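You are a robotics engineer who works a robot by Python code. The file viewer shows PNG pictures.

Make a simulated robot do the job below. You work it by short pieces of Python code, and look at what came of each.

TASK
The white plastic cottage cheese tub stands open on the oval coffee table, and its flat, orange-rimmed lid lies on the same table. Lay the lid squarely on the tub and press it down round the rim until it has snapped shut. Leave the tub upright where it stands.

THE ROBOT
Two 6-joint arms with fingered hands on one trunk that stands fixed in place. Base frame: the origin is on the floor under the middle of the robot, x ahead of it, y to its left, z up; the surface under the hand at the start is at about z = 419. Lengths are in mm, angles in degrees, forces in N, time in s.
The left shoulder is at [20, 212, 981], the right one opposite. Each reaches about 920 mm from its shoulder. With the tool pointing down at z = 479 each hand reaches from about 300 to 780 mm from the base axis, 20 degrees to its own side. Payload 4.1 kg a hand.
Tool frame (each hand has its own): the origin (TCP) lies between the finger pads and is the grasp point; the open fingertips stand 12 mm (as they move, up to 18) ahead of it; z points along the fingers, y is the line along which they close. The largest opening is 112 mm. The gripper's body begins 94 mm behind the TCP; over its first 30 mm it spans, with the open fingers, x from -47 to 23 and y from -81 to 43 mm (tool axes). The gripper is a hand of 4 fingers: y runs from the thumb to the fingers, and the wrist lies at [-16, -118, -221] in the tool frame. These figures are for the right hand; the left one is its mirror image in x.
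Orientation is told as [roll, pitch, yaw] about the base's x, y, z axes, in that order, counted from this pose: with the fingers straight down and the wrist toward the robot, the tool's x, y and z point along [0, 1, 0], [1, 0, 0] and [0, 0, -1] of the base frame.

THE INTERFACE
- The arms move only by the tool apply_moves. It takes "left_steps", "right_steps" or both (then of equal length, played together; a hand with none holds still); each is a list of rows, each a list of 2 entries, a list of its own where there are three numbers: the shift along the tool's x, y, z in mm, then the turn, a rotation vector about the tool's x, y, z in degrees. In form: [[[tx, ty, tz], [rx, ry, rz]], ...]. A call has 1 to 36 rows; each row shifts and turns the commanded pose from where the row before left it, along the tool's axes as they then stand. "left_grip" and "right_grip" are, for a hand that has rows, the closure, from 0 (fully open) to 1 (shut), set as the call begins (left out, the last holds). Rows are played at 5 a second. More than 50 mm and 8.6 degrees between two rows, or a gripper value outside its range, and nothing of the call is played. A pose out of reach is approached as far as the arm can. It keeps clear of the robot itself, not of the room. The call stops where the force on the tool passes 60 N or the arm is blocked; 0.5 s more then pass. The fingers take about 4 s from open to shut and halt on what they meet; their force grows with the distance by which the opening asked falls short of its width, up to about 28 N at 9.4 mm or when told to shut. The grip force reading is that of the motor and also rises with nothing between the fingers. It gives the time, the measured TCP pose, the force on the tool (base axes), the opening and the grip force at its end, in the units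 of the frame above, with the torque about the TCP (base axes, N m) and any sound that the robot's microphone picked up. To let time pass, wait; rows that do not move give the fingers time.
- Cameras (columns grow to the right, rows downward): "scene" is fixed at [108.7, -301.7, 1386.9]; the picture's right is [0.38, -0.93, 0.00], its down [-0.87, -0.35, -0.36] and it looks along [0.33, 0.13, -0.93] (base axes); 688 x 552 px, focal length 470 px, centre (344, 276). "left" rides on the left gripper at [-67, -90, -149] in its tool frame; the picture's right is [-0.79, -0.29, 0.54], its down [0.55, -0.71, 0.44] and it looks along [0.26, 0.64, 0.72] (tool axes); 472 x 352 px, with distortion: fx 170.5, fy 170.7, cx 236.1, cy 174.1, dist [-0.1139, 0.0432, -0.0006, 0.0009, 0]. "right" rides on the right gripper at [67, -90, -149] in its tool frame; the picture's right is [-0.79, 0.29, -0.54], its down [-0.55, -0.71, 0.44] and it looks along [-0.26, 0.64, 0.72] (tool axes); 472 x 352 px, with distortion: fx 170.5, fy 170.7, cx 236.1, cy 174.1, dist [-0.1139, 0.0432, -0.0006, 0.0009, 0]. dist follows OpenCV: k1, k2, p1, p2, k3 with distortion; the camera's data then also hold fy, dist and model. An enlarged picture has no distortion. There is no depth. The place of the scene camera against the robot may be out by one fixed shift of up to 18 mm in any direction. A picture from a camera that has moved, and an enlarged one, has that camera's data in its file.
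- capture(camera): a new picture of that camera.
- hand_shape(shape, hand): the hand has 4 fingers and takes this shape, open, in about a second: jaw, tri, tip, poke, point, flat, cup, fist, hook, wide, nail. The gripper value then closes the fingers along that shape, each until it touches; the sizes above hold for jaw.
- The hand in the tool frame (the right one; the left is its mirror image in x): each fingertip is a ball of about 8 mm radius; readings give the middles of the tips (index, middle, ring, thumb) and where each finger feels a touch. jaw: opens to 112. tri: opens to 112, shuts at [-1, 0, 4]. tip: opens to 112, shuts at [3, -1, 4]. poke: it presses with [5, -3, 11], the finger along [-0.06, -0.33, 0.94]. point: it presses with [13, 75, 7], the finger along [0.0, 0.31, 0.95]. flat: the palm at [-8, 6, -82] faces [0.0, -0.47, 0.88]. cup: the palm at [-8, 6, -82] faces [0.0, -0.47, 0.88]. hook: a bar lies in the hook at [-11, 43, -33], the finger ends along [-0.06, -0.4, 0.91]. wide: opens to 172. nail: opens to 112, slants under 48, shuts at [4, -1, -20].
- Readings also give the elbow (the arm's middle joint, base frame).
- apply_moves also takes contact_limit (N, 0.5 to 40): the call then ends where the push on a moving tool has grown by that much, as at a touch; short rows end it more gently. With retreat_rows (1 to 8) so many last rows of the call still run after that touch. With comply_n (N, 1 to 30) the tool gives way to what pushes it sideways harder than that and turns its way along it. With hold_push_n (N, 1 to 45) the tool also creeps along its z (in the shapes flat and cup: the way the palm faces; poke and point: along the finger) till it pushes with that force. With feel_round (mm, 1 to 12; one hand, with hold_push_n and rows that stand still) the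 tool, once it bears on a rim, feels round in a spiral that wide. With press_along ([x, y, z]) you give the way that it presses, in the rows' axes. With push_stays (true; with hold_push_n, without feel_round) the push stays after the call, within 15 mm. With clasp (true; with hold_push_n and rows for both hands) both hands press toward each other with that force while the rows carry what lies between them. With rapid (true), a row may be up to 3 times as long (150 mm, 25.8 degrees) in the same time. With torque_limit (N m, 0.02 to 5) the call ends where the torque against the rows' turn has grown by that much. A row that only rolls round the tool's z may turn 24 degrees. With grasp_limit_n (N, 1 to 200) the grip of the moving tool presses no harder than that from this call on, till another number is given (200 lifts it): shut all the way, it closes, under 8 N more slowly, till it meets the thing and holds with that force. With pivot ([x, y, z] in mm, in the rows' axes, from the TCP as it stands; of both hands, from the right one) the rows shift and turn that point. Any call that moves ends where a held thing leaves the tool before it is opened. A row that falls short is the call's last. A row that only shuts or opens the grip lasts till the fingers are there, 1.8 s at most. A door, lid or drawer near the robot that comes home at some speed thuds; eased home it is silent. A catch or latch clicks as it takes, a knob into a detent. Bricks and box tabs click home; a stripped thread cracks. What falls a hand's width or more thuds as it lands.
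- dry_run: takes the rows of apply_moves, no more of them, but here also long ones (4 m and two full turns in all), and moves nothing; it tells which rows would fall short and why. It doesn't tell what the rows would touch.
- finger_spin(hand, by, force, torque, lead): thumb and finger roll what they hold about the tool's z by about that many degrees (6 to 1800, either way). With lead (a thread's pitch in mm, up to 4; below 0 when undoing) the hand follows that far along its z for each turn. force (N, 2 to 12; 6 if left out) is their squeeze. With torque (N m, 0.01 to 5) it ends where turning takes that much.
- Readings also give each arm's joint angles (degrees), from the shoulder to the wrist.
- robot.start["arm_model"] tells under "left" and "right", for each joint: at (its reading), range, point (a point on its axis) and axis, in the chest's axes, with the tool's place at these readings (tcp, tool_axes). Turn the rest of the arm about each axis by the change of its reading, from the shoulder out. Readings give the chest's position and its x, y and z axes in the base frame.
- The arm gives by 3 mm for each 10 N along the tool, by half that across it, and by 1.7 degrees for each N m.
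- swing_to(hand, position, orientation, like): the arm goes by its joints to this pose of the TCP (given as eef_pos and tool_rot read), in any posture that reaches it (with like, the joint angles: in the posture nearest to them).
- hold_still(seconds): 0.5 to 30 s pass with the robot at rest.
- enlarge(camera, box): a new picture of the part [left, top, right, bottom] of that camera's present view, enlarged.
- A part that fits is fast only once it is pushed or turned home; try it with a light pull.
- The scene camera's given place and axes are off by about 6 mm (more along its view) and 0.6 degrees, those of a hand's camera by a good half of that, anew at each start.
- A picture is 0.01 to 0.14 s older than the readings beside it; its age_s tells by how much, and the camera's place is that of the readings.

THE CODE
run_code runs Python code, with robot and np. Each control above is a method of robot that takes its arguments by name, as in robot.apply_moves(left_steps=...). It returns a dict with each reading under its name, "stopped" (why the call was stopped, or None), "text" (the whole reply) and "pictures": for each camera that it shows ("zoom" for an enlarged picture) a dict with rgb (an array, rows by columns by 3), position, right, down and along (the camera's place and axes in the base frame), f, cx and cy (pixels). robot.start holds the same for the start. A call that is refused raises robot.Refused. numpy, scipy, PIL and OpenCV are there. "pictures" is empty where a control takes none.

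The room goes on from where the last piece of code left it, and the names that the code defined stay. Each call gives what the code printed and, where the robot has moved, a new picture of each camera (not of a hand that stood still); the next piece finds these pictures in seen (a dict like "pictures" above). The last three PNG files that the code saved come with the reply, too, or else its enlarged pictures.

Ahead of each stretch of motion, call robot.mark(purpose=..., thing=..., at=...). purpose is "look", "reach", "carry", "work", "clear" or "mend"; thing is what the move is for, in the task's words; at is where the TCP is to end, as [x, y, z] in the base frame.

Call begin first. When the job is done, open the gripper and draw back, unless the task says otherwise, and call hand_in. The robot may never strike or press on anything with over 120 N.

Request:
begin()

```text
The code runs in /workdir/runs/start0.
t: 0.0
left_eef_pos: [456.9, 83.8, 671.1]
left_tool_rot: [0.0, -0.1, -14.0]
left_force: [-0.1, -0.1, 0.1]
left_moment: [0.03, 0.02, -0.02]
left_opening: 111.6
left_finger_force: 0.1
left_shape: jaw
left_fingertips: [[-11.5, 62.6, 4.1], [10.6, 64.1, 3.5], [33.8, 64.2, -0.2], [0.4, -64.1, 2.6]]
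left_joint angles: [-17.9, 57.6, 0.0, 125.5, 29.2, -39.5, -31.2]
left_elbow: [338.1, 171.3, 1172.9]
right_eef_pos: [496.8, -305.3, 668.4]
right_tool_rot: [0.0, 0.0, -14.0]
right_force: [-0.6, 0.0, 0.3]
right_moment: [0.01, 0.03, -0.01]
right_opening: 111.7
right_finger_force: 0.1
right_shape: jaw
right_fingertips: [[11.9, 63.4, 4.5], [-10.7, 63.4, 5.0], [-34.1, 64.4, -0.8], [-0.2, -63.7, 2.6]]
right_joint angles: [8.6, 49.1, 0.0, 117.8, 34.5, -34.2, -38.1]
right_elbow: [321.1, -330.8, 1169.1]
chest position: [-0.4, 0.1, 981.2]
chest axes: [[1.0, 0.0, 0.0], [0.0, 1.0, 0.0], [0.0, 0.0, 1.0]]
at 0 s; pictures: scene, right, left
```

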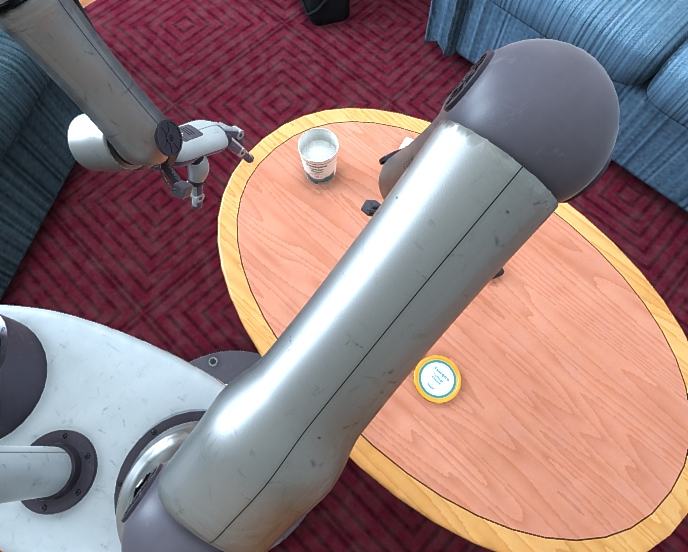

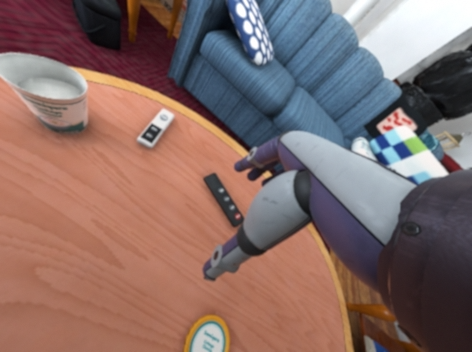

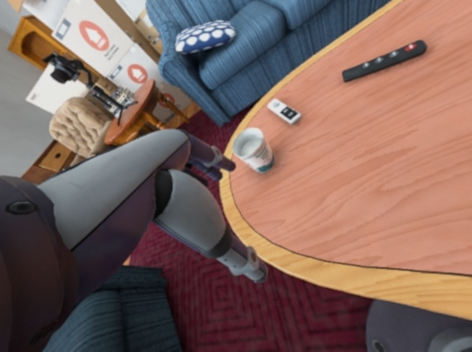

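```python
from PIL import Image
import cv2, json
S=robot.start
print(S.keys())
for k,v in S['pictures'].items():
    print(k,{a:(b if a!='rgb' else b.shape) for a,b in v.items()})
print(S['arm_model'])
z1=robot.enlarge(camera='scene',box=[280,115,360,195])
z2=robot.enlarge(camera='scene',box=[398,340,478,420])
for z in (z1,z2):
    print({a:(b if a!='rgb' else b.shape) for a,b in z['pictures']['zoom'].items()})
```

```text
dict_keys(['stopped', 'text', 't', 'left_eef_pos', 'left_tool_rot', 'left_force', 'left_moment', 'left_opening', 'left_finger_force', 'left_shape', 'left_fingertips', 'left_joint angles', 'left_elbow', 'right_eef_pos', 'right_tool_rot', 'right_force', 'right_moment', 'right_opening', 'right_finger_force', 'right_shape', 'right_fingertips', 'right_joint angles', 'right_elbow', 'chest position', 'chest axes', 'pictures', 'arm_model'])
scene {'position': array([ 108.7, -301.7, 1386.9]), 'right': array([ 0.3773, -0.9261,  0.    ]), 'down': array([-0.8654, -0.3526, -0.3559]), 'along': array([ 0.3296,  0.1343, -0.9345]), 'f': 470.4, 'cx': 344.0, 'cy': 276.0, 'age_s': 0.038, 'rgb': (552, 688, 3)}
right {'position': array([ 425.2, -218.9,  819.3]), 'right': array([ 0.0848, -0.8391,  0.5372]), 'down': array([-0.8234, -0.3627, -0.4364]), 'along': array([ 0.5612, -0.4053, -0.7217]), 'f': 170.5, 'cx': 236.1, 'cy': 174.1, 'fy': 170.7, 'dist': array([-0.1139,  0.0432, -0.0006,  0.0009,  0.    ]), 'model': 'radial', 'age_s': 0.026, 'rgb': (352, 472, 3)}
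left {'position': array([353.1,  41.1, 820.2]), 'right': array([-0.4691, -0.6994, -0.5392]), 'down': array([-0.5558,  0.7083, -0.4351]), 'along': array([ 0.6863,  0.0956, -0.721 ]), 'f': 170.5, 'cx': 236.1, 'cy': 174.1, 'fy': 170.7, 'dist': array([-0.1139,  0.0432, -0.0006,  0.0009,  0.    ]), 'model': 'radial', 'age_s': 0.026, 'rgb': (352, 472, 3)}
{'left': {'at': [-17.94, 57.63, 0.0, 125.48, 29.16, -39.54, -31.16], 'range': [[-129.0, 129.0], [-84.0, 118.0], [0.0, 0.0], [2.0, 147.0], [-164.0, 164.0], [-115.0, 115.0], [-172.0, 172.0]], 'point': [[20.0, 156.6, -151.4], [20.0, 211.9, 0.0], [109.7, 205.1, 66.1], [337.6, 173.1, 193.7], [367.5, 132.6, 110.8], [345.5, 128.4, -88.8], [386.4, 118.2, -144.8]], 'axis': [[0.0, 0.3429, 0.9394], [0.3081, 0.8937, -0.3262], [0.0, 0.0, 0.0], [0.3081, 0.8937, -0.3262], [0.0516, 0.3267, 0.9437], [-0.1939, 0.9303, -0.3115], [-0.5839, 0.1457, 0.7987]], 'slides': [False, False, False, False, False, False, False], 'tcp': [456.2, 83.8, -310.2], 'tool_axes': [[0.2419, 0.9703, -0.0001], [0.9703, -0.2419, -0.0001], [-0.0001, -0.0001, -1.0]]}, 'right': {'at': [8.61, 49.14, 0.0, 117.78, 34.48, -34.24, -38.13], 'range': [[-129.0, 129.0], [-84.0, 118.0], [0.0, 0.0], [2.0, 147.0], [-164.0, 164.0], [-115.0, 115.0], [-172.0, 172.0]], 'point': [[20.0, -156.6, -151.4], [20.0, -211.9, 0.0], [103.5, -248.8, 64.3], [321.8, -328.9, 187.3], [376.9, -309.6, 109.9], [377.8, -292.2, -90.2], [418.7, -302.3, -146.1]], 'axis': [[0.0, 0.3429, -0.9394], [0.1496, 0.9288, 0.339], [0.0, 0.0, 0.0], [0.1496, 0.9288, 0.339], [0.2238, 0.3022, -0.9266], [0.6686, 0.6441, 0.3716], [0.584, -0.1455, -0.7986]], 'slides': [False, False, False, False, False, False, False], 'tcp': [496.5, -304.7, -311.6], 'tool_axes': [[0.2417, 0.9703, 0.0], [0.9704, -0.2417, 0.0001], [0.0001, 0.0, -1.0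]]}}
{'position': array([ 108.7, -301.7, 1386.9]), 'right': array([ 0.3773, -0.9261,  0.    ]), 'down': array([-0.8654, -0.3526, -0.3559]), 'along': array([ 0.3296,  0.1343, -0.9345]), 'f': 3246.0, 'cx': 509.6, 'cy': 1110.9, 'age_s': 0.038, 'rgb': (552, 688, 3)}
{'position': array([ 108.7, -301.7, 1386.9]), 'right': array([ 0.3773, -0.9261,  0.    ]), 'down': array([-0.8654, -0.3526, -0.3559]), 'along': array([ 0.3296,  0.1343, -0.9345]), 'f': 3246.0, 'cx': -304.6, 'cy': -441.6, 'age_s': 0.038, 'rgb': (552, 688, 3)}
at 0 s; pictures: 002_zoom.png, 003_zoom.png
```

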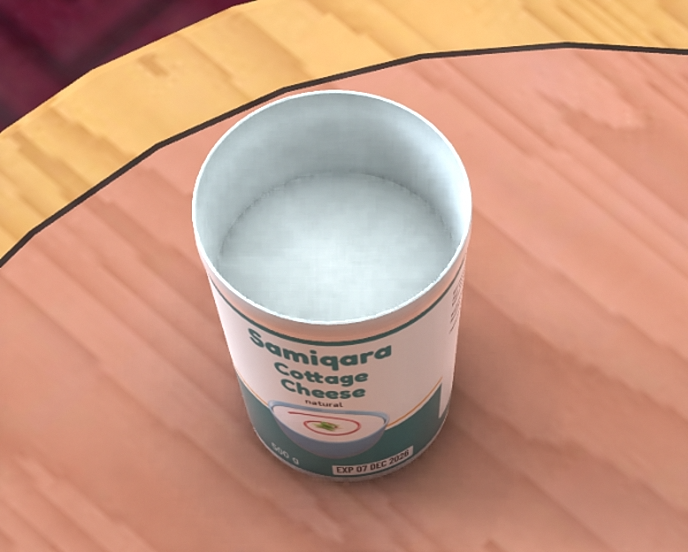

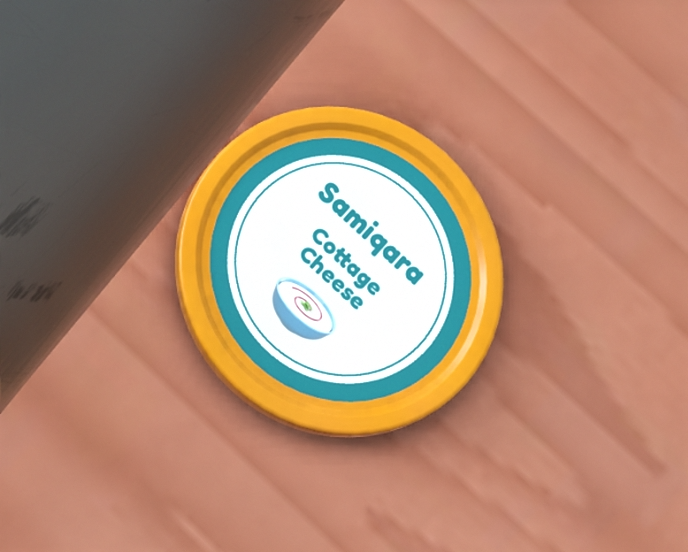

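```python
Zs_tub=z1['pictures']['zoom']; Zs_lid=z2['pictures']['zoom']
Zr_tub=robot.enlarge(camera='right',box=[0,40,120,140])['pictures']['zoom']
Zl_tub=robot.enlarge(camera='left',box=[215,118,295,180])['pictures']['zoom']
Zr_lid=robot.enlarge(camera='right',box=[168,292,248,352])['pictures']['zoom']
for z in (Zr_tub,Zl_tub,Zr_lid):
    print({a:(b if a!='rgb' else b.shape) for a,b in z.items()})
```

```text
{'position': array([ 425.2, -218.9,  819.3]), 'right': array([ 0.0848, -0.8391,  0.5372]), 'down': array([-0.8234, -0.3627, -0.4364]), 'along': array([ 0.5612, -0.4053, -0.7217]), 'f': 547.7, 'cx': 831.0, 'cy': 464.6, 'age_s': 0.026, 'rgb': (351, 472, 3)}
{'position': array([353.1,  41.1, 820.2]), 'right': array([-0.4691, -0.6994, -0.5392]), 'down': array([-0.5558,  0.7083, -0.4351]), 'along': array([ 0.6863,  0.0956, -0.721 ]), 'f': 944.7, 'cx': 128.3, 'cy': 317.8, 'age_s': 0.026, 'rgb': (351, 472, 3)}
{'position': array([ 425.2, -218.9,  819.3]), 'right': array([ 0.0848, -0.8391,  0.5372]), 'down': array([-0.8234, -0.3627, -0.4364]), 'along': array([ 0.5612, -0.4053, -0.7217]), 'f': 871.0, 'cx': 392.4, 'cy': -633.1, 'age_s': 0.026, 'rgb': (351, 472, 3)}
at 0 s; pictures: 004_zoom.png, 005_zoom.png, 006_zoom.png
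```

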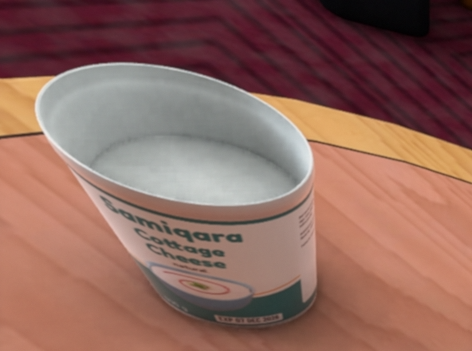

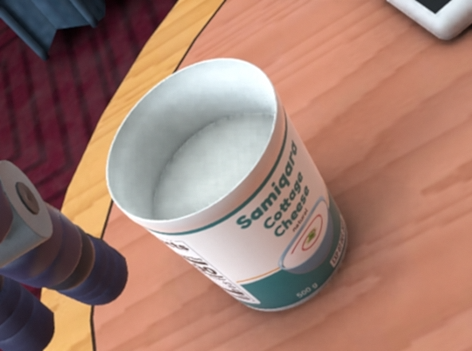

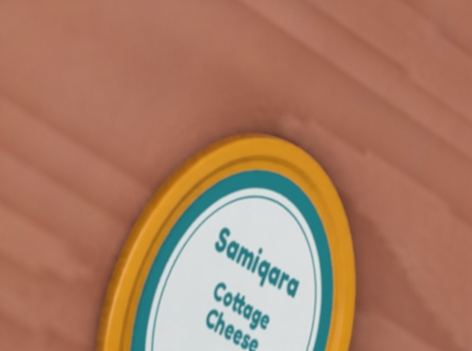

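```python
from scipy.optimize import least_squares
from scipy.spatial.transform import Rotation as Rot
def ray(c,u,v):
    u=np.atleast_1d(np.array(u,float)); v=np.atleast_1d(np.array(v,float))
    if 'dist' in c:
        K=np.array([[c['f'],0,c['cx']],[0,c['fy'],c['cy']],[0,0,1]])
        p=cv2.undistortPointsIter(np.stack([u,v],1)[:,None,:],K,np.array(c['dist']),None,None,(3,100,1e-9))[:,0,:]
        x,y=p[:,0],p[:,1]
    else:
        x=(u-c['cx'])/c['f']; y=(v-c['cy'])/c['f']
    d=x[:,None]*c['right']+y[:,None]*c['down']+c['along']
    return d/np.linalg.norm(d,axis=1)[:,None]
def onz(c,u,v,z):
    d=ray(c,u,v); t=(z-c['position'][2])/d[:,2]
    return c['position']+t[:,None]*d
def proj(c,P):
    P=np.atleast_2d(P)-c['position']
    A=np.linalg.inv(np.stack([c['right'],c['down'],c['along']],1))
    q=P@A.T
    x=q[:,0]/q[:,2]; y=q[:,1]/q[:,2]
    if 'dist' in c:
        k1,k2,p1,p2,k3=c['dist']; r2=x*x+y*y; s=1+k1*r2+k2*r2**2+k3*r2**3
        xd=x*s+2*p1*x*y+p2*(r2+2*x*x); yd=y*s+p1*(r2+2*y*y)+2*p2*x*y
        return np.stack([c['f']*xd+c['cx'],c['fy']*yd+c['cy']],1)
    return np.stack([c['f']*x+c['cx'],c['f']*y+c['cy']],1)
def circ(cx,cy,z,r,n=180):
    a=np.linspace(0,2*np.pi,n,endpoint=False)
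    return np.stack([cx+r*np.cos(a),cy+r*np.sin(a),np.full(n,z)],1)
def fitc(P):
    f=lambda p: np.hypot(P[:,0]-p[0],P[:,1]-p[1])-p[2]
    r=least_squares(f,[P[:,0].mean(),P[:,1].mean(),45]); return r.x, np.std(r.fun)
def big(c,name,s=3,curves=[]):
    im=cv2.resize(c['rgb'],None,fx=s,fy=s,interpolation=cv2.INTER_CUBIC).copy()
    for P in curves:
        for p in proj(c,P):
            cv2.circle(im,(int(round((p[0]+.5)*s-.5)),int(round((p[1]+.5)*s-.5))),1,(255,0,0),-1)
    Image.fromarray(im).save(name)
rim_s=np.array([[192,205],[199,170],[225,129],[270,101],[335,89],[400,103],[445,137],[467,175],[472,208],[464,250],[434,292],[390,316],[335,324],[280,316],[230,288],[201,248]])
rim_r=np.array([[35,106],[45,84],[80,67],[125,62],[190,69],[250,91],[295,124],[313,160],[303,187],[270,201],[220,205],[160,197],[100,176],[55,144]])
rim_l=np.array([[106,172],[114,138],[140,99],[180,70],[225,58],[260,68],[277,100],[273,135],[250,176],[215,206],[165,221],[125,212],[110,194]])
for z in (500,510,520,530,540,550):
    print(z,[ (np.round(fitc(onz(c,p[:,0],p[:,1],z))[0],1),round(fitc(onz(c,p[:,0],p[:,1],z))[1],2)) for c,p in ((Zs_tub,rim_s),(Zr_tub,rim_r),(Zl_tub,rim_l))])
teal_s=np.array([[210,262],[222,207],[265,158],[330,138],[400,155],[452,207],[471,275],[456,340],[410,387],[350,402],[280,384],[228,332]])
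teal_r=np.array([[132,345],[140,285],[170,225],[210,185],[255,170],[295,184],[322,230],[333,290],[326,345]])
for z in (419,424,429,434):
    print(z,[ (np.round(fitc(onz(c,p[:,0],p[:,1],z))[0],1),round(fitc(onz(c,p[:,0],p[:,1],z))[1],2)) for c,p in ((Zs_lid,teal_s),(Zr_lid,teal_r))])
```

```text
500 [(array([693.2,  -1. ,  46.2]), np.float64(0.58)), (array([707.4,  15.2,  49.2]), np.float64(0.51)), (array([716.3,   1.4,  49.5]), np.float64(0.51))]
510 [(array([686.6,  -4.4,  45.6]), np.float64(0.58)), (array([698.5,   7.9,  47.7]), np.float64(0.49)), (array([705. ,   2.6,  47.9]), np.float64(0.49))]
520 [(array([680.1,  -7.7,  45.1]), np.float64(0.57)), (array([6.897e+02, 6.000e-01, 4.610e+01]), np.float64(0.48)), (array([693.6,   3.9,  46.4]), np.float64(0.48))]
530 [(array([673.5, -11.1,  44.6]), np.float64(0.57)), (array([680.9,  -6.8,  44.6]), np.float64(0.46)), (array([682.3,   5.1,  44.8]), np.float64(0.46))]
540 [(array([666.9, -14.5,  44.1]), np.float64(0.56)), (array([672. , -14.1,  43. ]), np.float64(0.44)), (array([671. ,   6.4,  43.3]), np.float64(0.44))]
550 [(array([660.3, -17.9,  43.6]), np.float64(0.55)), (array([663.2, -21.4,  41.5]), np.float64(0.43)), (array([659.6,   7.6,  41.8]), np.float64(0.43))]
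419 [(array([ 314.6, -423. ,   38.5]), np.float64(0.23)), (array([ 316.6, -420.2,   38.8]), np.float64(0.54))]
424 [(array([ 313.5, -422.4,   38.3]), np.float64(0.23)), (array([ 318. , -417.7,   38.3]), np.float64(0.53))]
429 [(array([ 312.5, -421.8,   38.1]), np.float64(0.23)), (array([ 319.3, -415.2,   37.8]), np.float64(0.53))]
434 [(array([ 311.4, -421.1,   37.9]), np.float64(0.23)), (array([ 320.7, -412.6,   37.3]), np.float64(0.52))]
at 0 s; pictures: none, as the robot has not moved
```

```python
Zs_lid2=robot.enlarge(camera='scene',box=[408,352,468,408])['pictures']['zoom']
Zr_lid2=robot.enlarge(camera='right',box=[178,310,236,352])['pictures']['zoom']
big(Zs_lid2,'a.png',2); big(Zr_lid2,'b.png',3)
big(S['pictures']['scene'],'c.png',2)
```

```text
at 0 s; pictures: a.png, b.png, c.png
```

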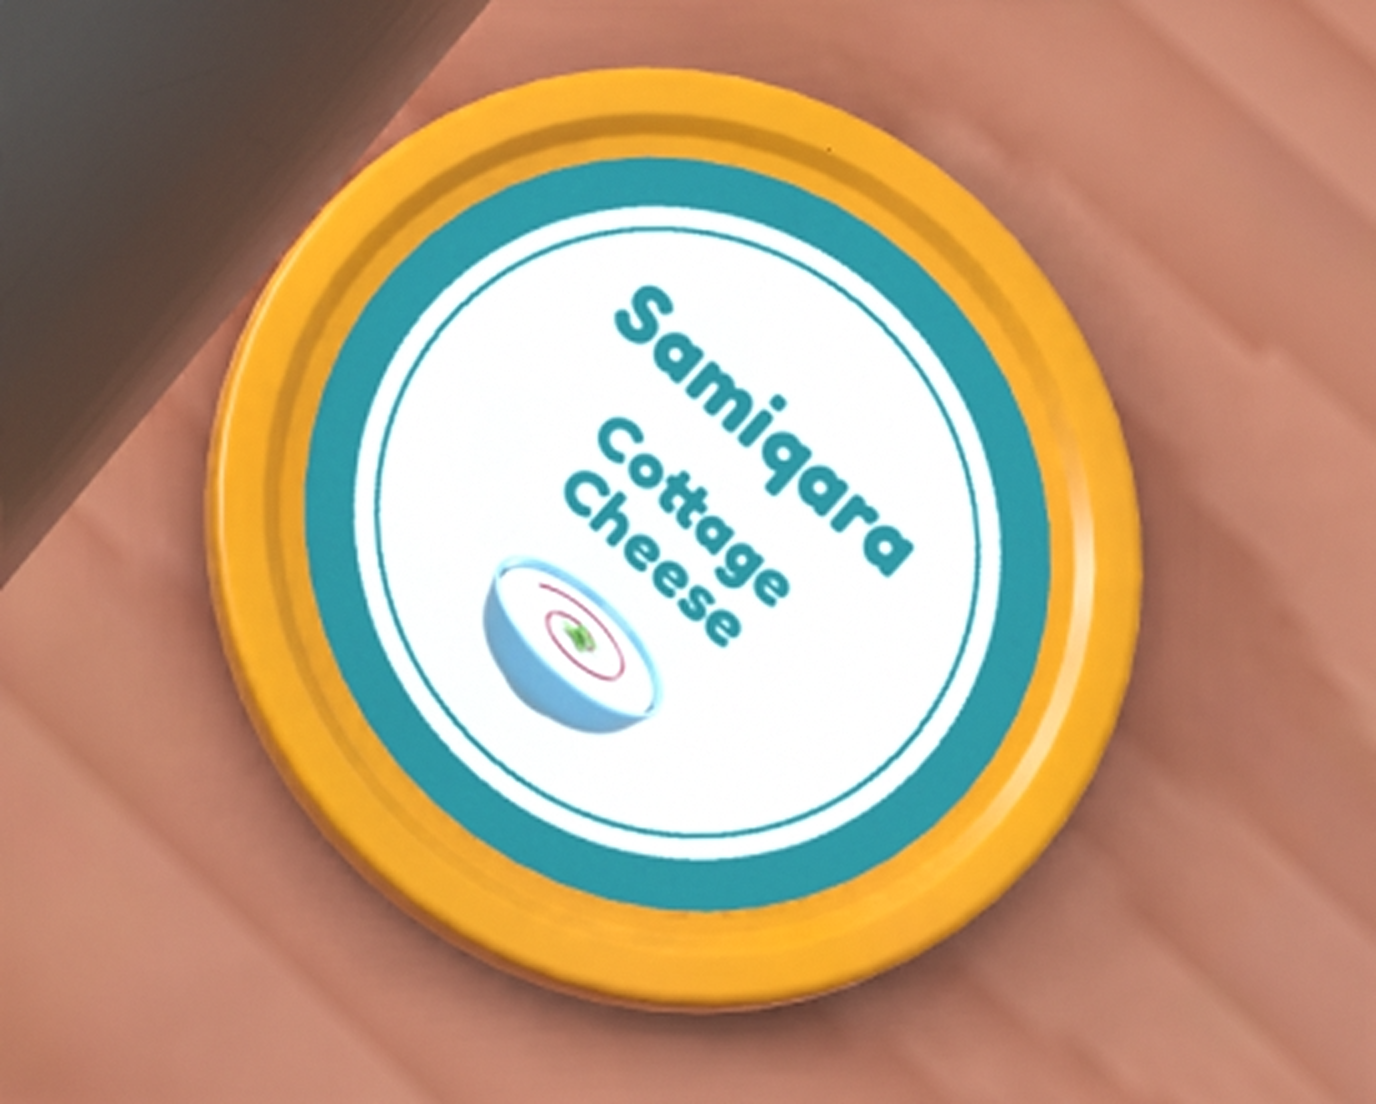

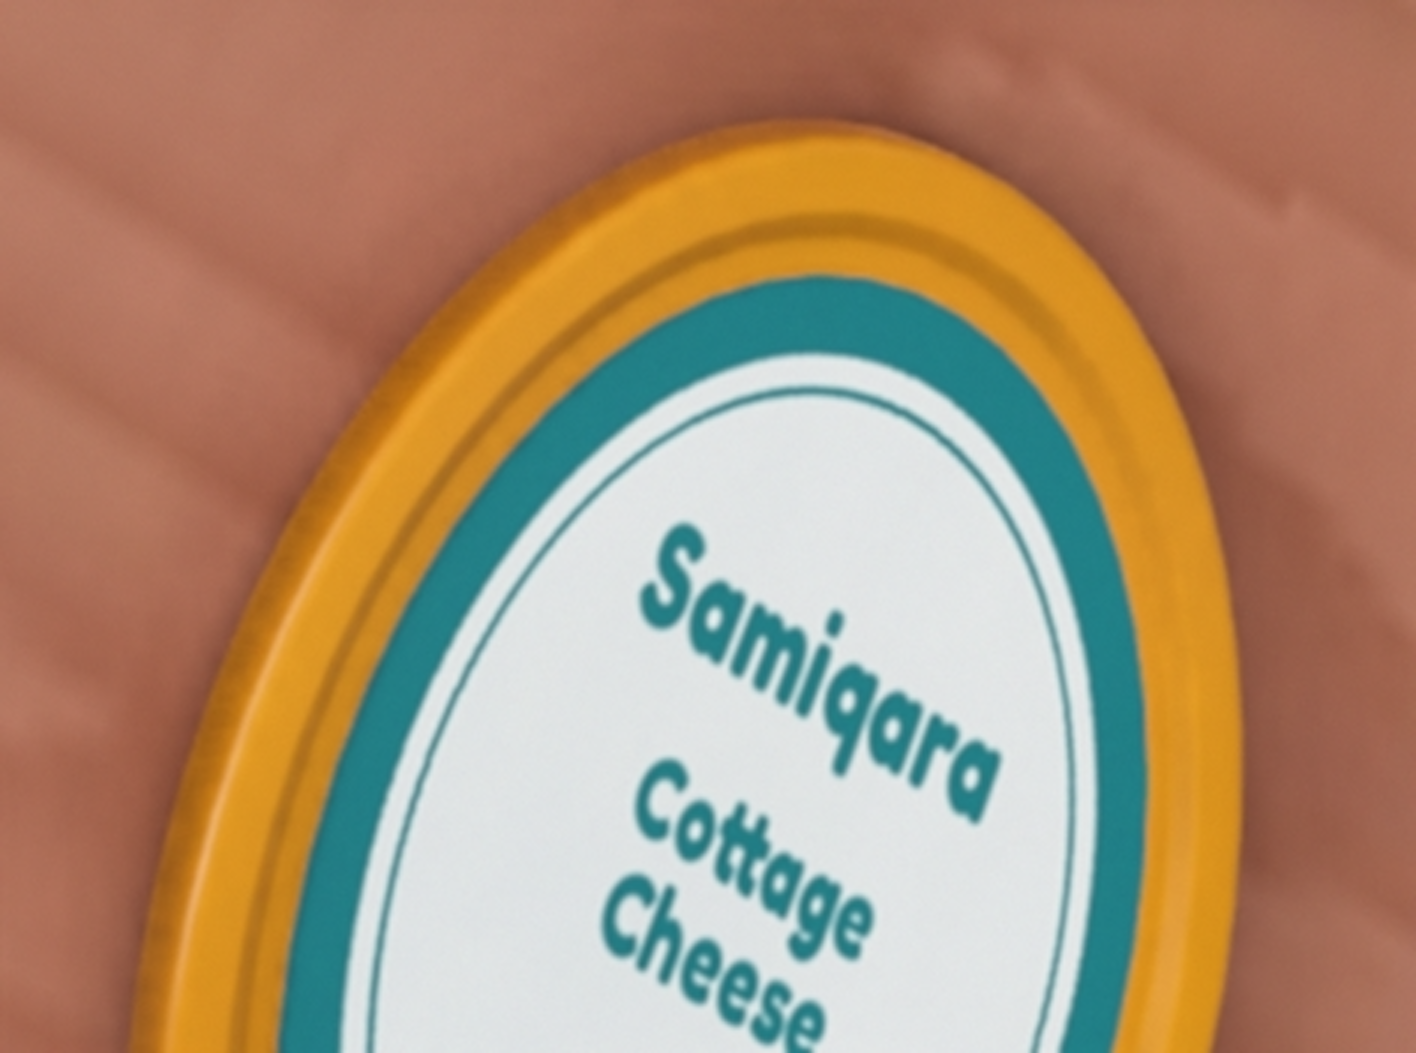

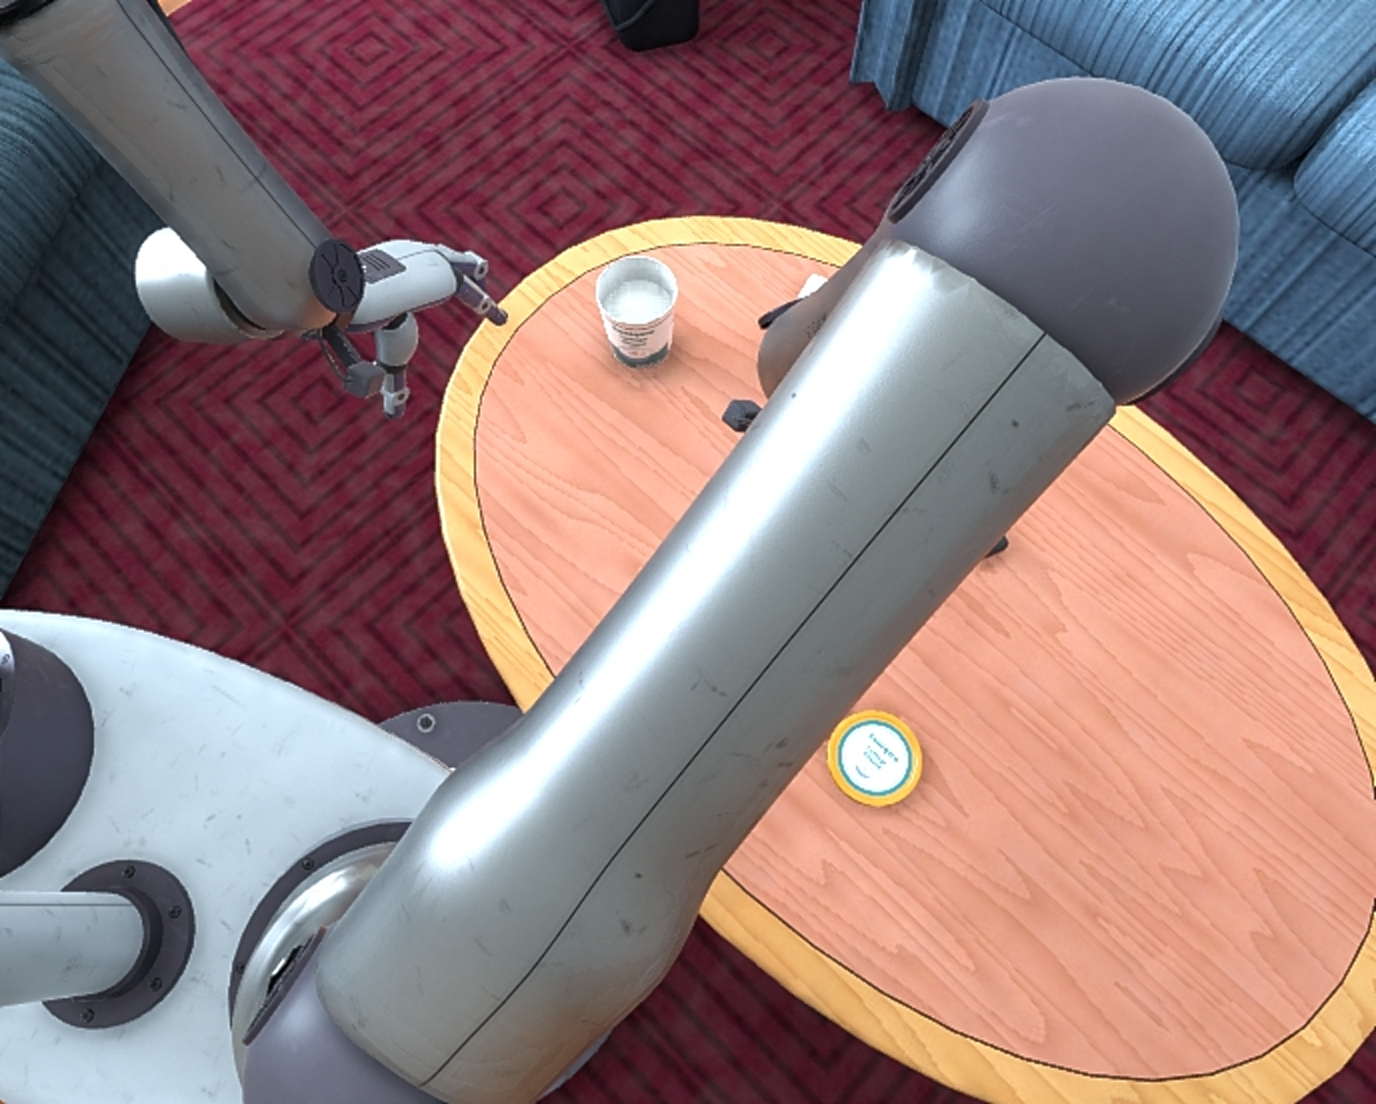

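```python
bot=np.array([[132,1040],[160,870],[220,670],[300,500],[420,330],[560,205],[700,135]])/3
top=np.array([[1050,210],[1150,340],[1215,520],[1243,750],[1235,930],[1218,1040]])/3
teal=np.array([[280,1040],[310,850],[400,610],[520,430],[680,310],[820,275],[960,315],[1080,470],[1135,640],[1147,800],[1115,1040]])/3
for h in (6,8,10,12):
    t=fitc(onz(Zr_lid2,teal[:,0],teal[:,1],419+h-1.5))[0]
    b=onz(Zr_lid2,bot[:,0],bot[:,1],419); tp=onz(Zr_lid2,top[:,0],top[:,1],419+h-0.5)
    print(h,t.round(1),np.hypot(b[:,0]-t[0],b[:,1]-t[1]).round(1),np.hypot(tp[:,0]-t[0],tp[:,1]-t[1]).round(1))
R0=np.array([[0,1,0],[1,0,0],[0,0,-1]],float).T
def Rm(rpy): return Rot.from_euler('xyz',rpy,degrees=True).as_matrix()@R0
print(Rm([0,0,-14]).T)
def rows_from(poses):
    rows=[]
    for (p0,Ra),(p1,Rb) in zip(poses[:-1],poses[1:]):
        rows.append([(Ra.T@(np.array(p1)-np.array(p0))).tolist(),Rot.from_matrix(Ra.T@Rb).as_rotvec(degrees=True).tolist()])
    return rows
cur=(np.array(S['right_eef_pos']),Rm(S['right_tool_rot']))
for y1,y2 in ((-14,0),(-30,15),(-14,20)):
    r=robot.dry_run(right_steps=rows_from([cur,([316,-420,480],Rm([0,0,y1])),([316,-420,431],Rm([0,0,y1])),([316,-420,500],Rm([0,0,y1])),([689,0,570],Rm([0,0,y2])),([689,0,528],Rm([0,0,y2])),([735,0,528],Rm([0,0,y2]))]))
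    print(r['text'])
```

```text
6 [ 317.9 -418.3   38.2] [48.1 48.2 48.4 48.5 48.5 48.2 48.1] [47.9 47.7 47.4 47.4 47.7 47.9]
8 [ 318.4 -417.3   38. ] [47.2 47.2 47.3 47.4 47.4 47.2 47.3] [47.7 47.4 47.1 47.2 47.5 47.6]
10 [ 319.  -416.3   37.8] [46.3 46.1 46.2 46.2 46.3 46.3 46.6] [47.4 47.2 46.9 46.9 47.2 47.4]
12 [ 319.5 -415.3   37.7] [45.4 45.1 45.1 45.1 45.2 45.4 45.9] [47.2 46.9 46.6 46.7 47.  47.1]
[[ 0.2419219   0.97029573  0.        ]
 [ 0.97029573 -0.2419219   0.        ]
 [ 0.          0.         -1.        ]]
right hand would fall short: row 6 (row 6: the arm is stretched; short by 13.0 mm and 0.0 degrees; another posture of the arm reaches the last pose)
right fingertips at the last pose, as now bent (base frame): [[798.0, 13.0, 525.0], [799.0, -10.0, 525.0], [799.0, -33.0, 529.0], [671.0, 1.0, 527.0]]
right hand would fall short: row 6 (row 6: joint 6 at its end (1 is at the shoulder); short by 25.0 mm and 0.0 degrees; another posture of the arm reaches the last pose)
right fingertips at the last pose, as now bent (base frame): [[792.0, 29.0, 525.0], [799.0, 7.0, 525.0], [805.0, -16.0, 529.0], [673.0, -16.0, 527.0]]
right hand would fall short: row 6 (row 6: joint 6 at its end (1 is at the shoulder); short by 48.0 mm and 0.0 degrees; no clear posture reaches the last pose from here; it does with the tool turned by [10.0, -28.0, 0.0] degrees about the base axes)
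right fingertips at the last pose, as now bent (base frame): [[790.0, 34.0, 525.0], [799.0, 12.0, 525.0], [806.0, -9.0, 529.0], [675.0, -21.0, 527.0]]
at 0 s; pictures: scene
```

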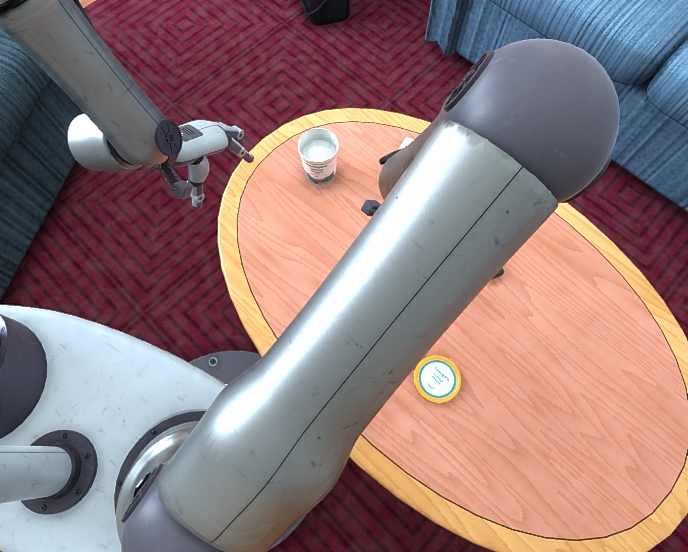

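```python
AM=S['arm_model']; CH=np.array(S['chest position'])
def fk(side,q,pts=False):
    m=AM[side]; T=np.eye(4); P=[]
    for i in range(7):
        a=np.array(m['axis'][i]); p=np.array(m['point'][i])
        P.append((T@np.r_[p,1])[:3]+CH)
        if np.linalg.norm(a)<.5: continue
        R=Rot.from_rotvec(a/np.linalg.norm(a)*np.radians(q[i]-m['at'][i])).as_matrix()
        M=np.eye(4); M[:3,:3]=R; M[:3,3]=p-R@p; T=T@M
    pos=(T@np.r_[m['tcp'],1])[:3]+CH; R=T[:3,:3]@np.array(m['tool_axes']).T
    return (pos,R,P) if pts else (pos,R)
def ik(side,p,R,q0):
    idx=[0,1,3,4,5,6]
    def f(x):
        q=np.zeros(7); q[idx]=x; pp,RR=fk(side,q)
        return np.r_[pp-p,5*Rot.from_matrix(RR@R.T).as_rotvec(degrees=True)]
    r=least_squares(f,np.array(q0)[idx]); q=np.zeros(7); q[idx]=r.x
    return q,np.linalg.norm(r.fun)
def trace(side,poses,q0,n=8,verbose=True):
    q=np.array(q0)
    for (p0,Ra),(p1,Rb) in zip(poses[:-1],poses[1:]):
        rv=Rot.from_matrix(Ra.T@Rb).as_rotvec()
        for s in np.linspace(0,1,n+1)[1:]:
            q,e=ik(side,np.array(p0)*(1-s)+np.array(p1)*s,Ra@Rot.from_rotvec(rv*s).as_matrix(),q)
        if verbose: print(np.round(p1),q.round(0),round(e,1),'elbow',fk(side,q,True)[2][3].round())
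    return q
np.set_printoptions(suppress=True,linewidth=160)
for y1,y2 in ((-30,-30),(-20,-15),(-14,0)):
    print(y1,y2)
    trace('right',[cur,([316,-420,480],Rm([0,0,y1])),([316,-420,431],Rm([0,0,y1])),([316,-420,500],Rm([0,0,y1])),([500,-210,560],Rm([0,0,(y1+y2)/2])),([689,0,570],Rm([0,0,y2])),([689,0,528],Rm([0,0,y2])),([735,0,535],Rm([0,0,y2]))],S['right_joint angles'])
curL=(np.array(S['left_eef_pos']),Rm(S['left_tool_rot']))
for y2 in (-14,0,15):
    print('L',y2)
    trace('left',[curL,([689,0,570],Rm([0,0,y2])),([689,0,528],Rm([0,0,y2])),([735,0,535],Rm([0,0,y2]))],S['left_joint angles'])
bs=np.array([[256,432],[280,461],[320,478],[360,480],[405,467],[436,443],[449,412]])
br=np.array([[160,296],[190,315],[230,326],[270,326],[300,317],[316,298]])
bl=np.array([[245,304],[275,311],[310,300],[338,272],[348,240]])
for c,p in ((Zs_tub,bs),(Zr_tub,br),(Zl_tub,bl)): print(fitc(onz(c,p[:,0],p[:,1],419)))
```

```text
-30 -30
[ 316 -420  480] [ 42.  74.   0. 125.   4. -69. -21.] 0.0 elbow [ 294. -465.  962.]
[ 316 -420  431] [ 44.  81.   0. 117.   2. -68. -22.] 0.0 elbow [ 288. -464.  916.]
[ 316 -420  500] [ 41.  71.   0. 129.   5. -69. -21.] 0.0 elbow [ 295. -465.  981.]
[ 500 -210  560] [ -2.  72.   0. 104.  51. -48. -26.] 0.0 elbow [ 385. -225. 1059.]
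[689   0 570] [ -15.   99.    0.   24.  117.  -49. -100.] 0.0 elbow [369. -93. 923.]
[689   0 528] [ -13.  112.    0.    2.  123.  -52. -112.] 0.9 elbow [342. -83. 842.]
[735   0 535] [ -11.  111.    0.    2.  124.  -48. -114.] 31.6 elbow [349. -94. 849.]
-20 -15
[ 316 -420  480] [ 45.  72.   0. 126.  -4. -65. -28.] 0.0 elbow [ 278. -482.  967.]
[ 316 -420  431] [ 47.  79.   0. 118.  -6. -64. -29.] 0.0 elbow [ 273. -480.  921.]
[ 316 -420  500] [ 44.  69.   0. 129.  -4. -65. -28.] 0.0 elbow [ 279. -481.  987.]
[ 500 -210  560] [ -0.  71.   0. 109.  38. -46. -27.] 0.0 elbow [ 384. -240. 1062.]
[689   0 570] [ -13.   93.    0.   37.  113.  -36. -107.] 0.0 elbow [ 380. -116.  954.]
[689   0 528] [ -11.  101.    0.   28.  115.  -35. -110.] 0.0 elbow [ 372. -112.  906.]
[735   0 535] [  -9.  110.    0.    3.  131.  -40. -132.] 17.5 elbow [ 353. -109.  846.]
-14 0
[ 316 -420  480] [ 47.  71.   0. 126.  -9. -62. -32.] 0.0 elbow [ 269. -491.  971.]
[ 316 -420  431] [ 49.  78.   0. 118. -11. -61. -32.] 0.0 elbow [ 264. -489.  924.]
[ 316 -420  500] [ 46.  68.   0. 129.  -9. -63. -31.] 0.0 elbow [ 269. -490.  991.]
[ 500 -210  560] [  2.  70.   0. 111.  27. -45. -29.] 0.0 elbow [ 382. -256. 1064.]
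[689   0 570] [  -9.   90.    0.   43.  115.  -24. -122.] 0.0 elbow [ 387. -141.  966.]
[689   0 528] [  -8.   97.    0.   35.  117.  -23. -125.] 0.0 elbow [ 381. -137.  921.]
[735   0 535] [  -5.  110.    0.    5.  144.  -33. -156.] 9.2 elbow [ 357. -129.  842.]
L -14
[689   0 570] [  -5.   89.    0.   46.  131.  -15. -151.] 0.0 elbow [391. 170. 964.]
[689   0 528] [  -3.   96.    0.   39.  135.  -14. -156.] 0.0 elbow [386. 166. 920.]
[735   0 535] [  -2.  109.    0.    8.  161.  -28. -185.] 7.4 elbow [360. 149. 840.]
L 0
[689   0 570] [  -9.   90.    0.   43.  115.  -24. -122.] 0.0 elbow [387. 141. 966.]
[689   0 528] [  -8.   97.    0.   35.  117.  -23. -125.] 0.0 elbow [381. 137. 921.]
[735   0 535] [  -5.  110.    0.    5.  144.  -33. -156.] 9.1 elbow [357. 129. 842.]
L 15
[689   0 570] [ -13.   93.    0.   37.  113.  -36. -106.] 0.0 elbow [380. 116. 954.]
[689   0 528] [ -11.  101.    0.   28.  115.  -35. -110.] 0.0 elbow [372. 112. 906.]
[735   0 535] [  -9.  110.    0.    3.  131.  -40. -132.] 17.5 elbow [353. 109. 845.]
(array([677.26236735,  -9.76831187,  36.06776104]), np.float64(0.3456188548046057))
(array([684.41984338,  -3.10141052,  36.48248193]), np.float64(0.37227840735750645))
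(array([685.30373137,   5.32084334,  35.52416731]), np.float64(0.09385036680138543))
at 0 s; pictures: none, as the robot has not moved
```

```python
from scipy.interpolate import CubicSpline
last=S
def pose(side,r=None):
    r=r or last
    return np.array(r[side+'_eef_pos'],float),Rm(r[side+'_tool_rot'])
def bez(P,s):
    P=[np.array(p,float) for p in P]
    while len(P)>1: P=[a*(1-s)+b*s for a,b in zip(P[:-1],P[1:])]
    return P[0]
def path(start,ctrl,R1,n):
    p0,Ra=start; P=[p0]+list(ctrl)
    ss=np.linspace(0,1,400); C=np.array([bez(P,s) for s in ss]); L=np.r_[0,np.cumsum(np.linalg.norm(np.diff(C,axis=0),axis=1))]
    rv=Rot.from_matrix(Ra.T@R1).as_rotvec(); out=[]
    for t in np.linspace(0,1,n+1):
        e=t*t*(3-2*t); s=np.interp(e*L[-1],L,ss) if L[-1]>1e-6 else e
        out.append((bez(P,s),Ra@Rot.from_rotvec(rv*e).as_matrix()))
    return out
def tips(side,r=None):
    r=r or last; p,R=pose(side,r); return p+np.array(r[side+'_fingertips'])@R.T
robot.mark(purpose='reach',thing='orange-rimmed lid',at=[318,-418,431])
last=robot.hand_shape(shape='tri',hand='right')
ps=path(pose('right'),[[325,-413,580],[318,-418,475]],Rm([0,0,-20]),12)
last=robot.apply_moves(right_steps=rows_from(ps),right_grip=0.04)
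print(last['text'])
```

```text
t: 3.8
left_eef_pos: [456.9, 83.8, 671.1]
left_tool_rot: [0.0, -0.1, -14.0]
left_force: [0.0, 1.1, 0.3]
left_moment: [-0.01, 0.03, -0.01]
left_opening: 111.6
left_finger_force: 0.0
left_shape: jaw
left_fingertips: [[-11.5, 62.6, 4.1], [10.6, 64.1, 3.5], [33.8, 64.2, -0.2], [0.4, -64.1, 2.6]]
left_joint angles: [-17.9, 57.6, 0.0, 125.5, 29.2, -39.5, -31.2]
left_elbow: [338.1, 171.3, 1172.9]
right_eef_pos: [316.4, -417.4, 474.7]
right_tool_rot: [0.1, 0.3, -19.8]
right_force: [-0.5, -0.6, 0.7]
right_moment: [-0.03, 0.02, 0.03]
right_opening: 107.9
right_finger_force: 0.0
right_shape: tri
right_fingertips: [[12.2, 60.6, 3.8], [-10.6, 61.0, 4.3], [-27.0, -20.9, -44.6], [0.1, -62.5, 3.0]]
right_joint angles: [44.9, 72.8, 0.0, 125.6, -4.5, -65.2, -28.0]
right_elbow: [278.0, -482.2, 962.8]
right joints allow a turn about the tool's z of: [200.0, -70.0]
chest position: [-0.4, 0.1, 981.2]
chest axes: [[1.0, 0.0, 0.0], [0.0, 1.0, 0.0], [0.0, 0.0, 1.0]]
at 4 s; pictures: scene, right
```

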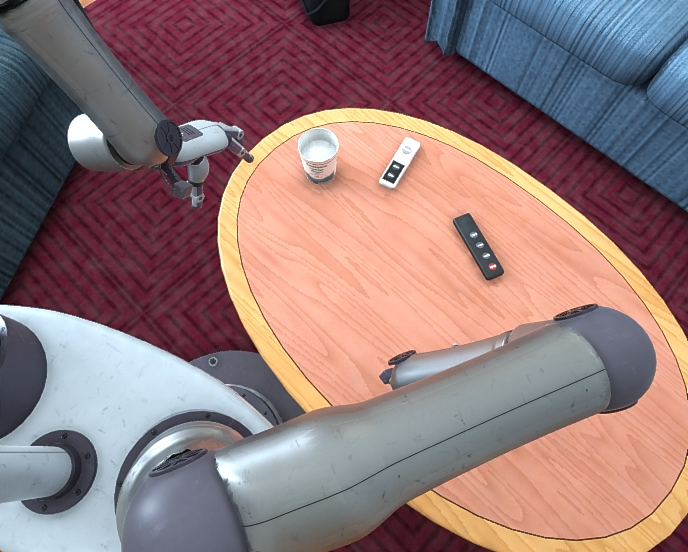

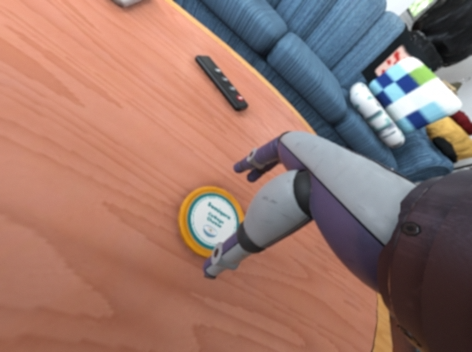

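```python
Z3=robot.enlarge(camera='right',box=[160,178,280,268])['pictures']['zoom']
Z3b=robot.enlarge(camera='right',box=[130,140,330,290])['pictures']['zoom']
P3=seen['right']; st3=last
T=tips('right')
big(Z3,'a.png',3,[circ(318,-418,427,47.5,60),circ(318,-418,419,47.5,60)])
big(Z3b,'b.png',3,[T])
print(T)
```

```text
[[ 377.53282048 -426.43556655  470.60405118]
 [ 370.18359117 -448.02133026  470.06217147]
 [ 287.78306939 -435.87647602  519.36162913]
 [ 257.61662702 -396.12483528  472.02746796]]
at 4 s; pictures: a.png, b.png
```

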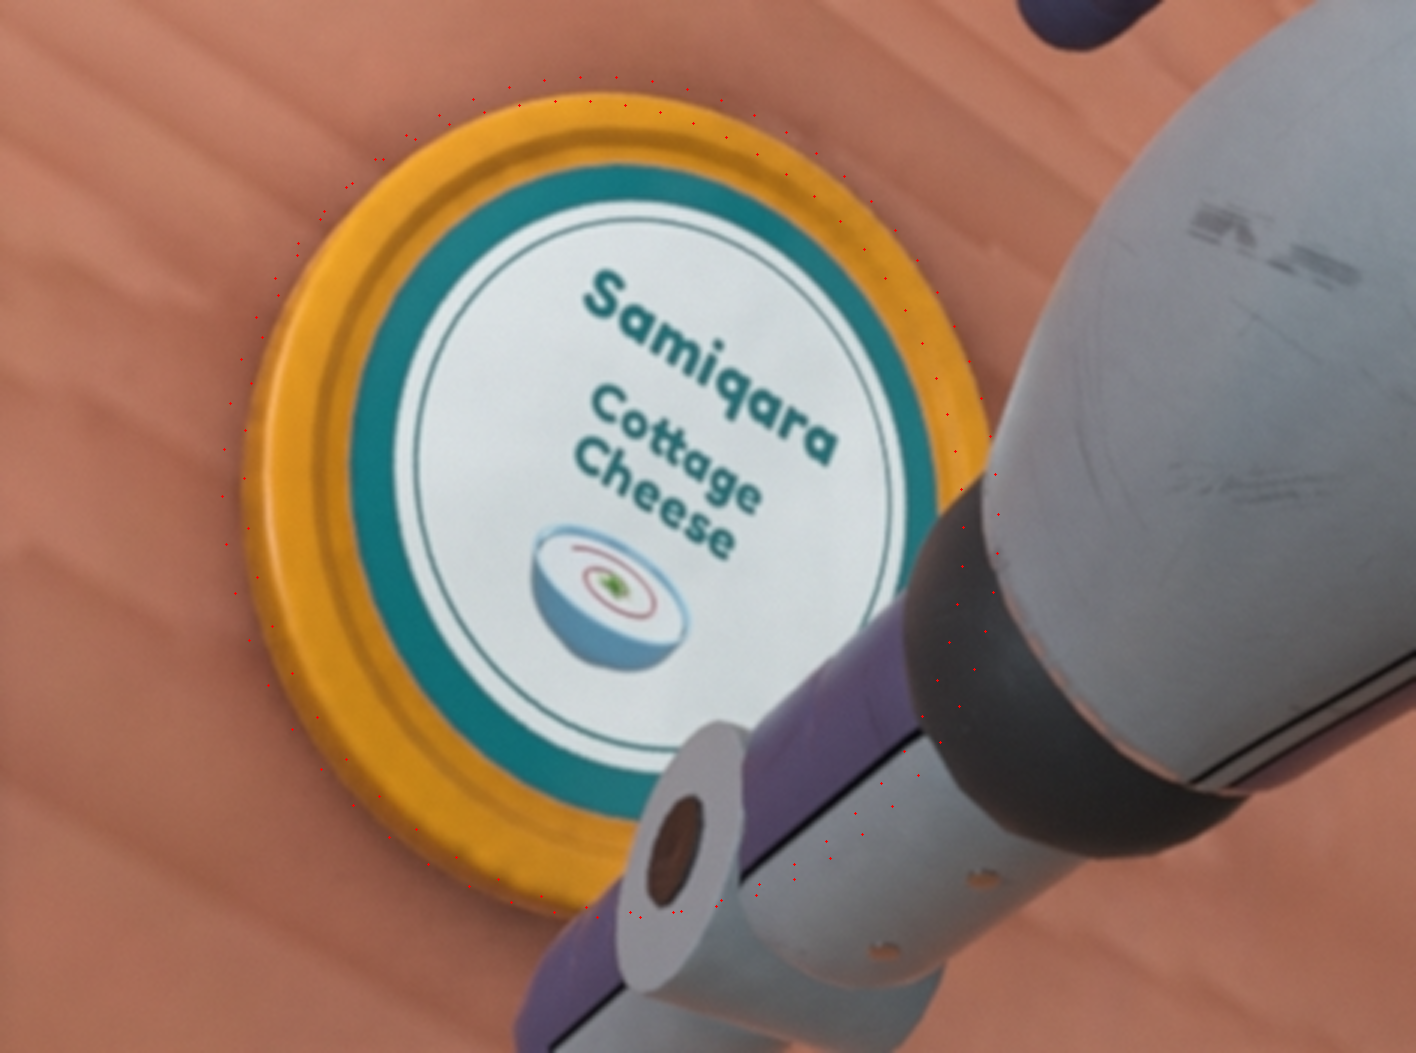

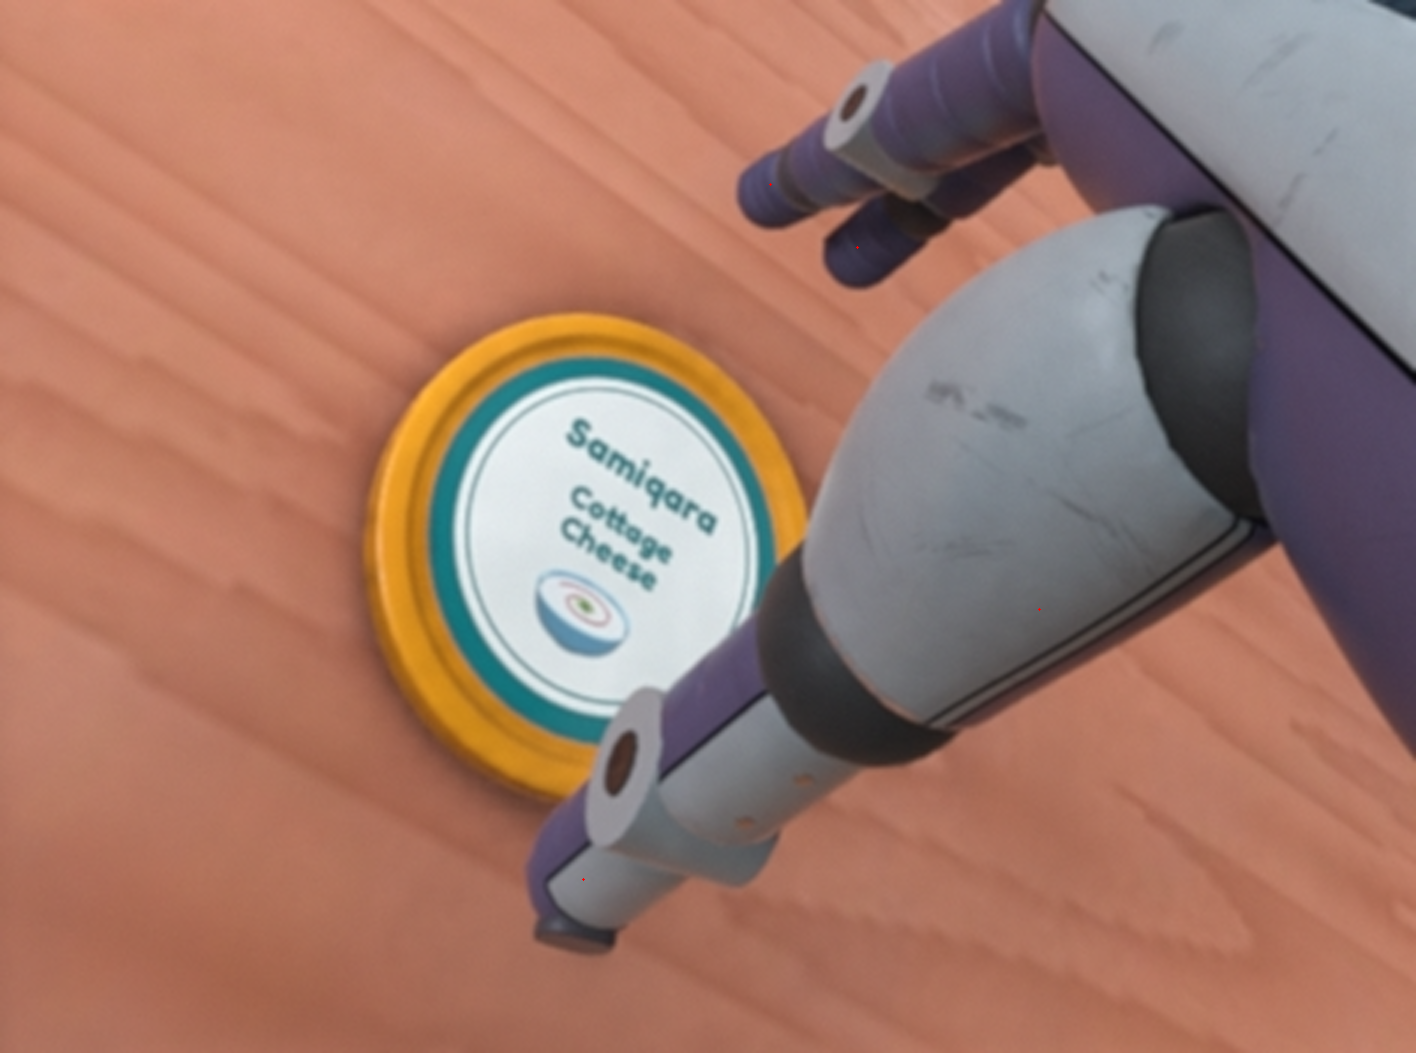

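```python
from scipy.ndimage import map_coordinates, gaussian_filter1d
def edges(c,cx,cy,z,r,dr,feat,angs,sign=1):
    F=feat(c['rgb'].astype(float)); out=[]
    for a in np.radians(angs):
        rr=np.linspace(r-dr,r+dr,121)
        uv=proj(c,np.stack([cx+rr*np.cos(a),cy+rr*np.sin(a),np.full_like(rr,z)],1))
        if uv.min()<1 or uv[:,0].max()>F.shape[1]-2 or uv[:,1].max()>F.shape[0]-2: continue
        g=sign*gaussian_filter1d(map_coordinates(F,[uv[:,1],uv[:,0]],order=1),3,order=1)
        i=np.argmax(g); out.append([*uv[i],g[i],np.degrees(a)])
    return np.array(out)
def rfit(P):
    f=lambda p: np.hypot(P[:,0]-p[0],P[:,1]-p[1])-p[2]
    r=least_squares(f,fitc(P)[0],loss='cauchy',f_scale=0.3); return r.x, np.median(np.abs(r.fun))
RB=lambda I:I[...,0]-I[...,2]
E3=edges(Z3,317,-419,425,38,3,RB,np.arange(0,360,4)); E3=E3[E3[:,2]>0.6*np.median(E3[:,2])]
E2=edges(Zr_lid2,318.4,-417.3,425.5,38,3,RB,np.arange(0,360,4)); E2=E2[E2[:,2]>0.6*np.median(E2[:,2])]
E1=edges(Zs_lid2,313.5,-422.4,424,38,3,RB,np.arange(0,360,4))
for z in (420,422,424,426,428):
    print(z,[(rfit(onz(c,E[:,0],E[:,1],z))[0].round(2),round(rfit(onz(c,E[:,0],E[:,1],z))[1],2)) for c,E in ((Z3,E3),(Zr_lid2,E2),(Zs_lid2,E1))])
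```

```text
420 [(array([ 318.8 , -422.19,   38.69]), np.float64(0.05)), (array([ 316.97, -420.08,   38.56]), np.float64(0.02)), (array([ 314.49, -422.63,   38.34]), np.float64(0.02))]
422 [(array([ 318.18, -421.25,   38.32]), np.float64(0.05)), (array([ 317.51, -419.08,   38.37]), np.float64(0.02)), (array([ 314.06, -422.38,   38.26]), np.float64(0.02))]
424 [(array([ 317.55, -420.3 ,   37.94]), np.float64(0.05)), (array([ 318.05, -418.07,   38.18]), np.float64(0.02)), (array([ 313.64, -422.13,   38.18]), np.float64(0.02))]
426 [(array([ 316.93, -419.36,   37.56]), np.float64(0.05)), (array([ 318.6 , -417.06,   37.98]), np.float64(0.02)), (array([ 313.21, -421.88,   38.1 ]), np.float64(0.02))]
428 [(array([ 316.3 , -418.42,   37.19]), np.float64(0.05)), (array([ 319.14, -416.05,   37.79]), np.float64(0.02)), (array([ 312.79, -421.63,   38.03]), np.float64(0.02))]
at 4 s; pictures: none, as the robot has not moved
```

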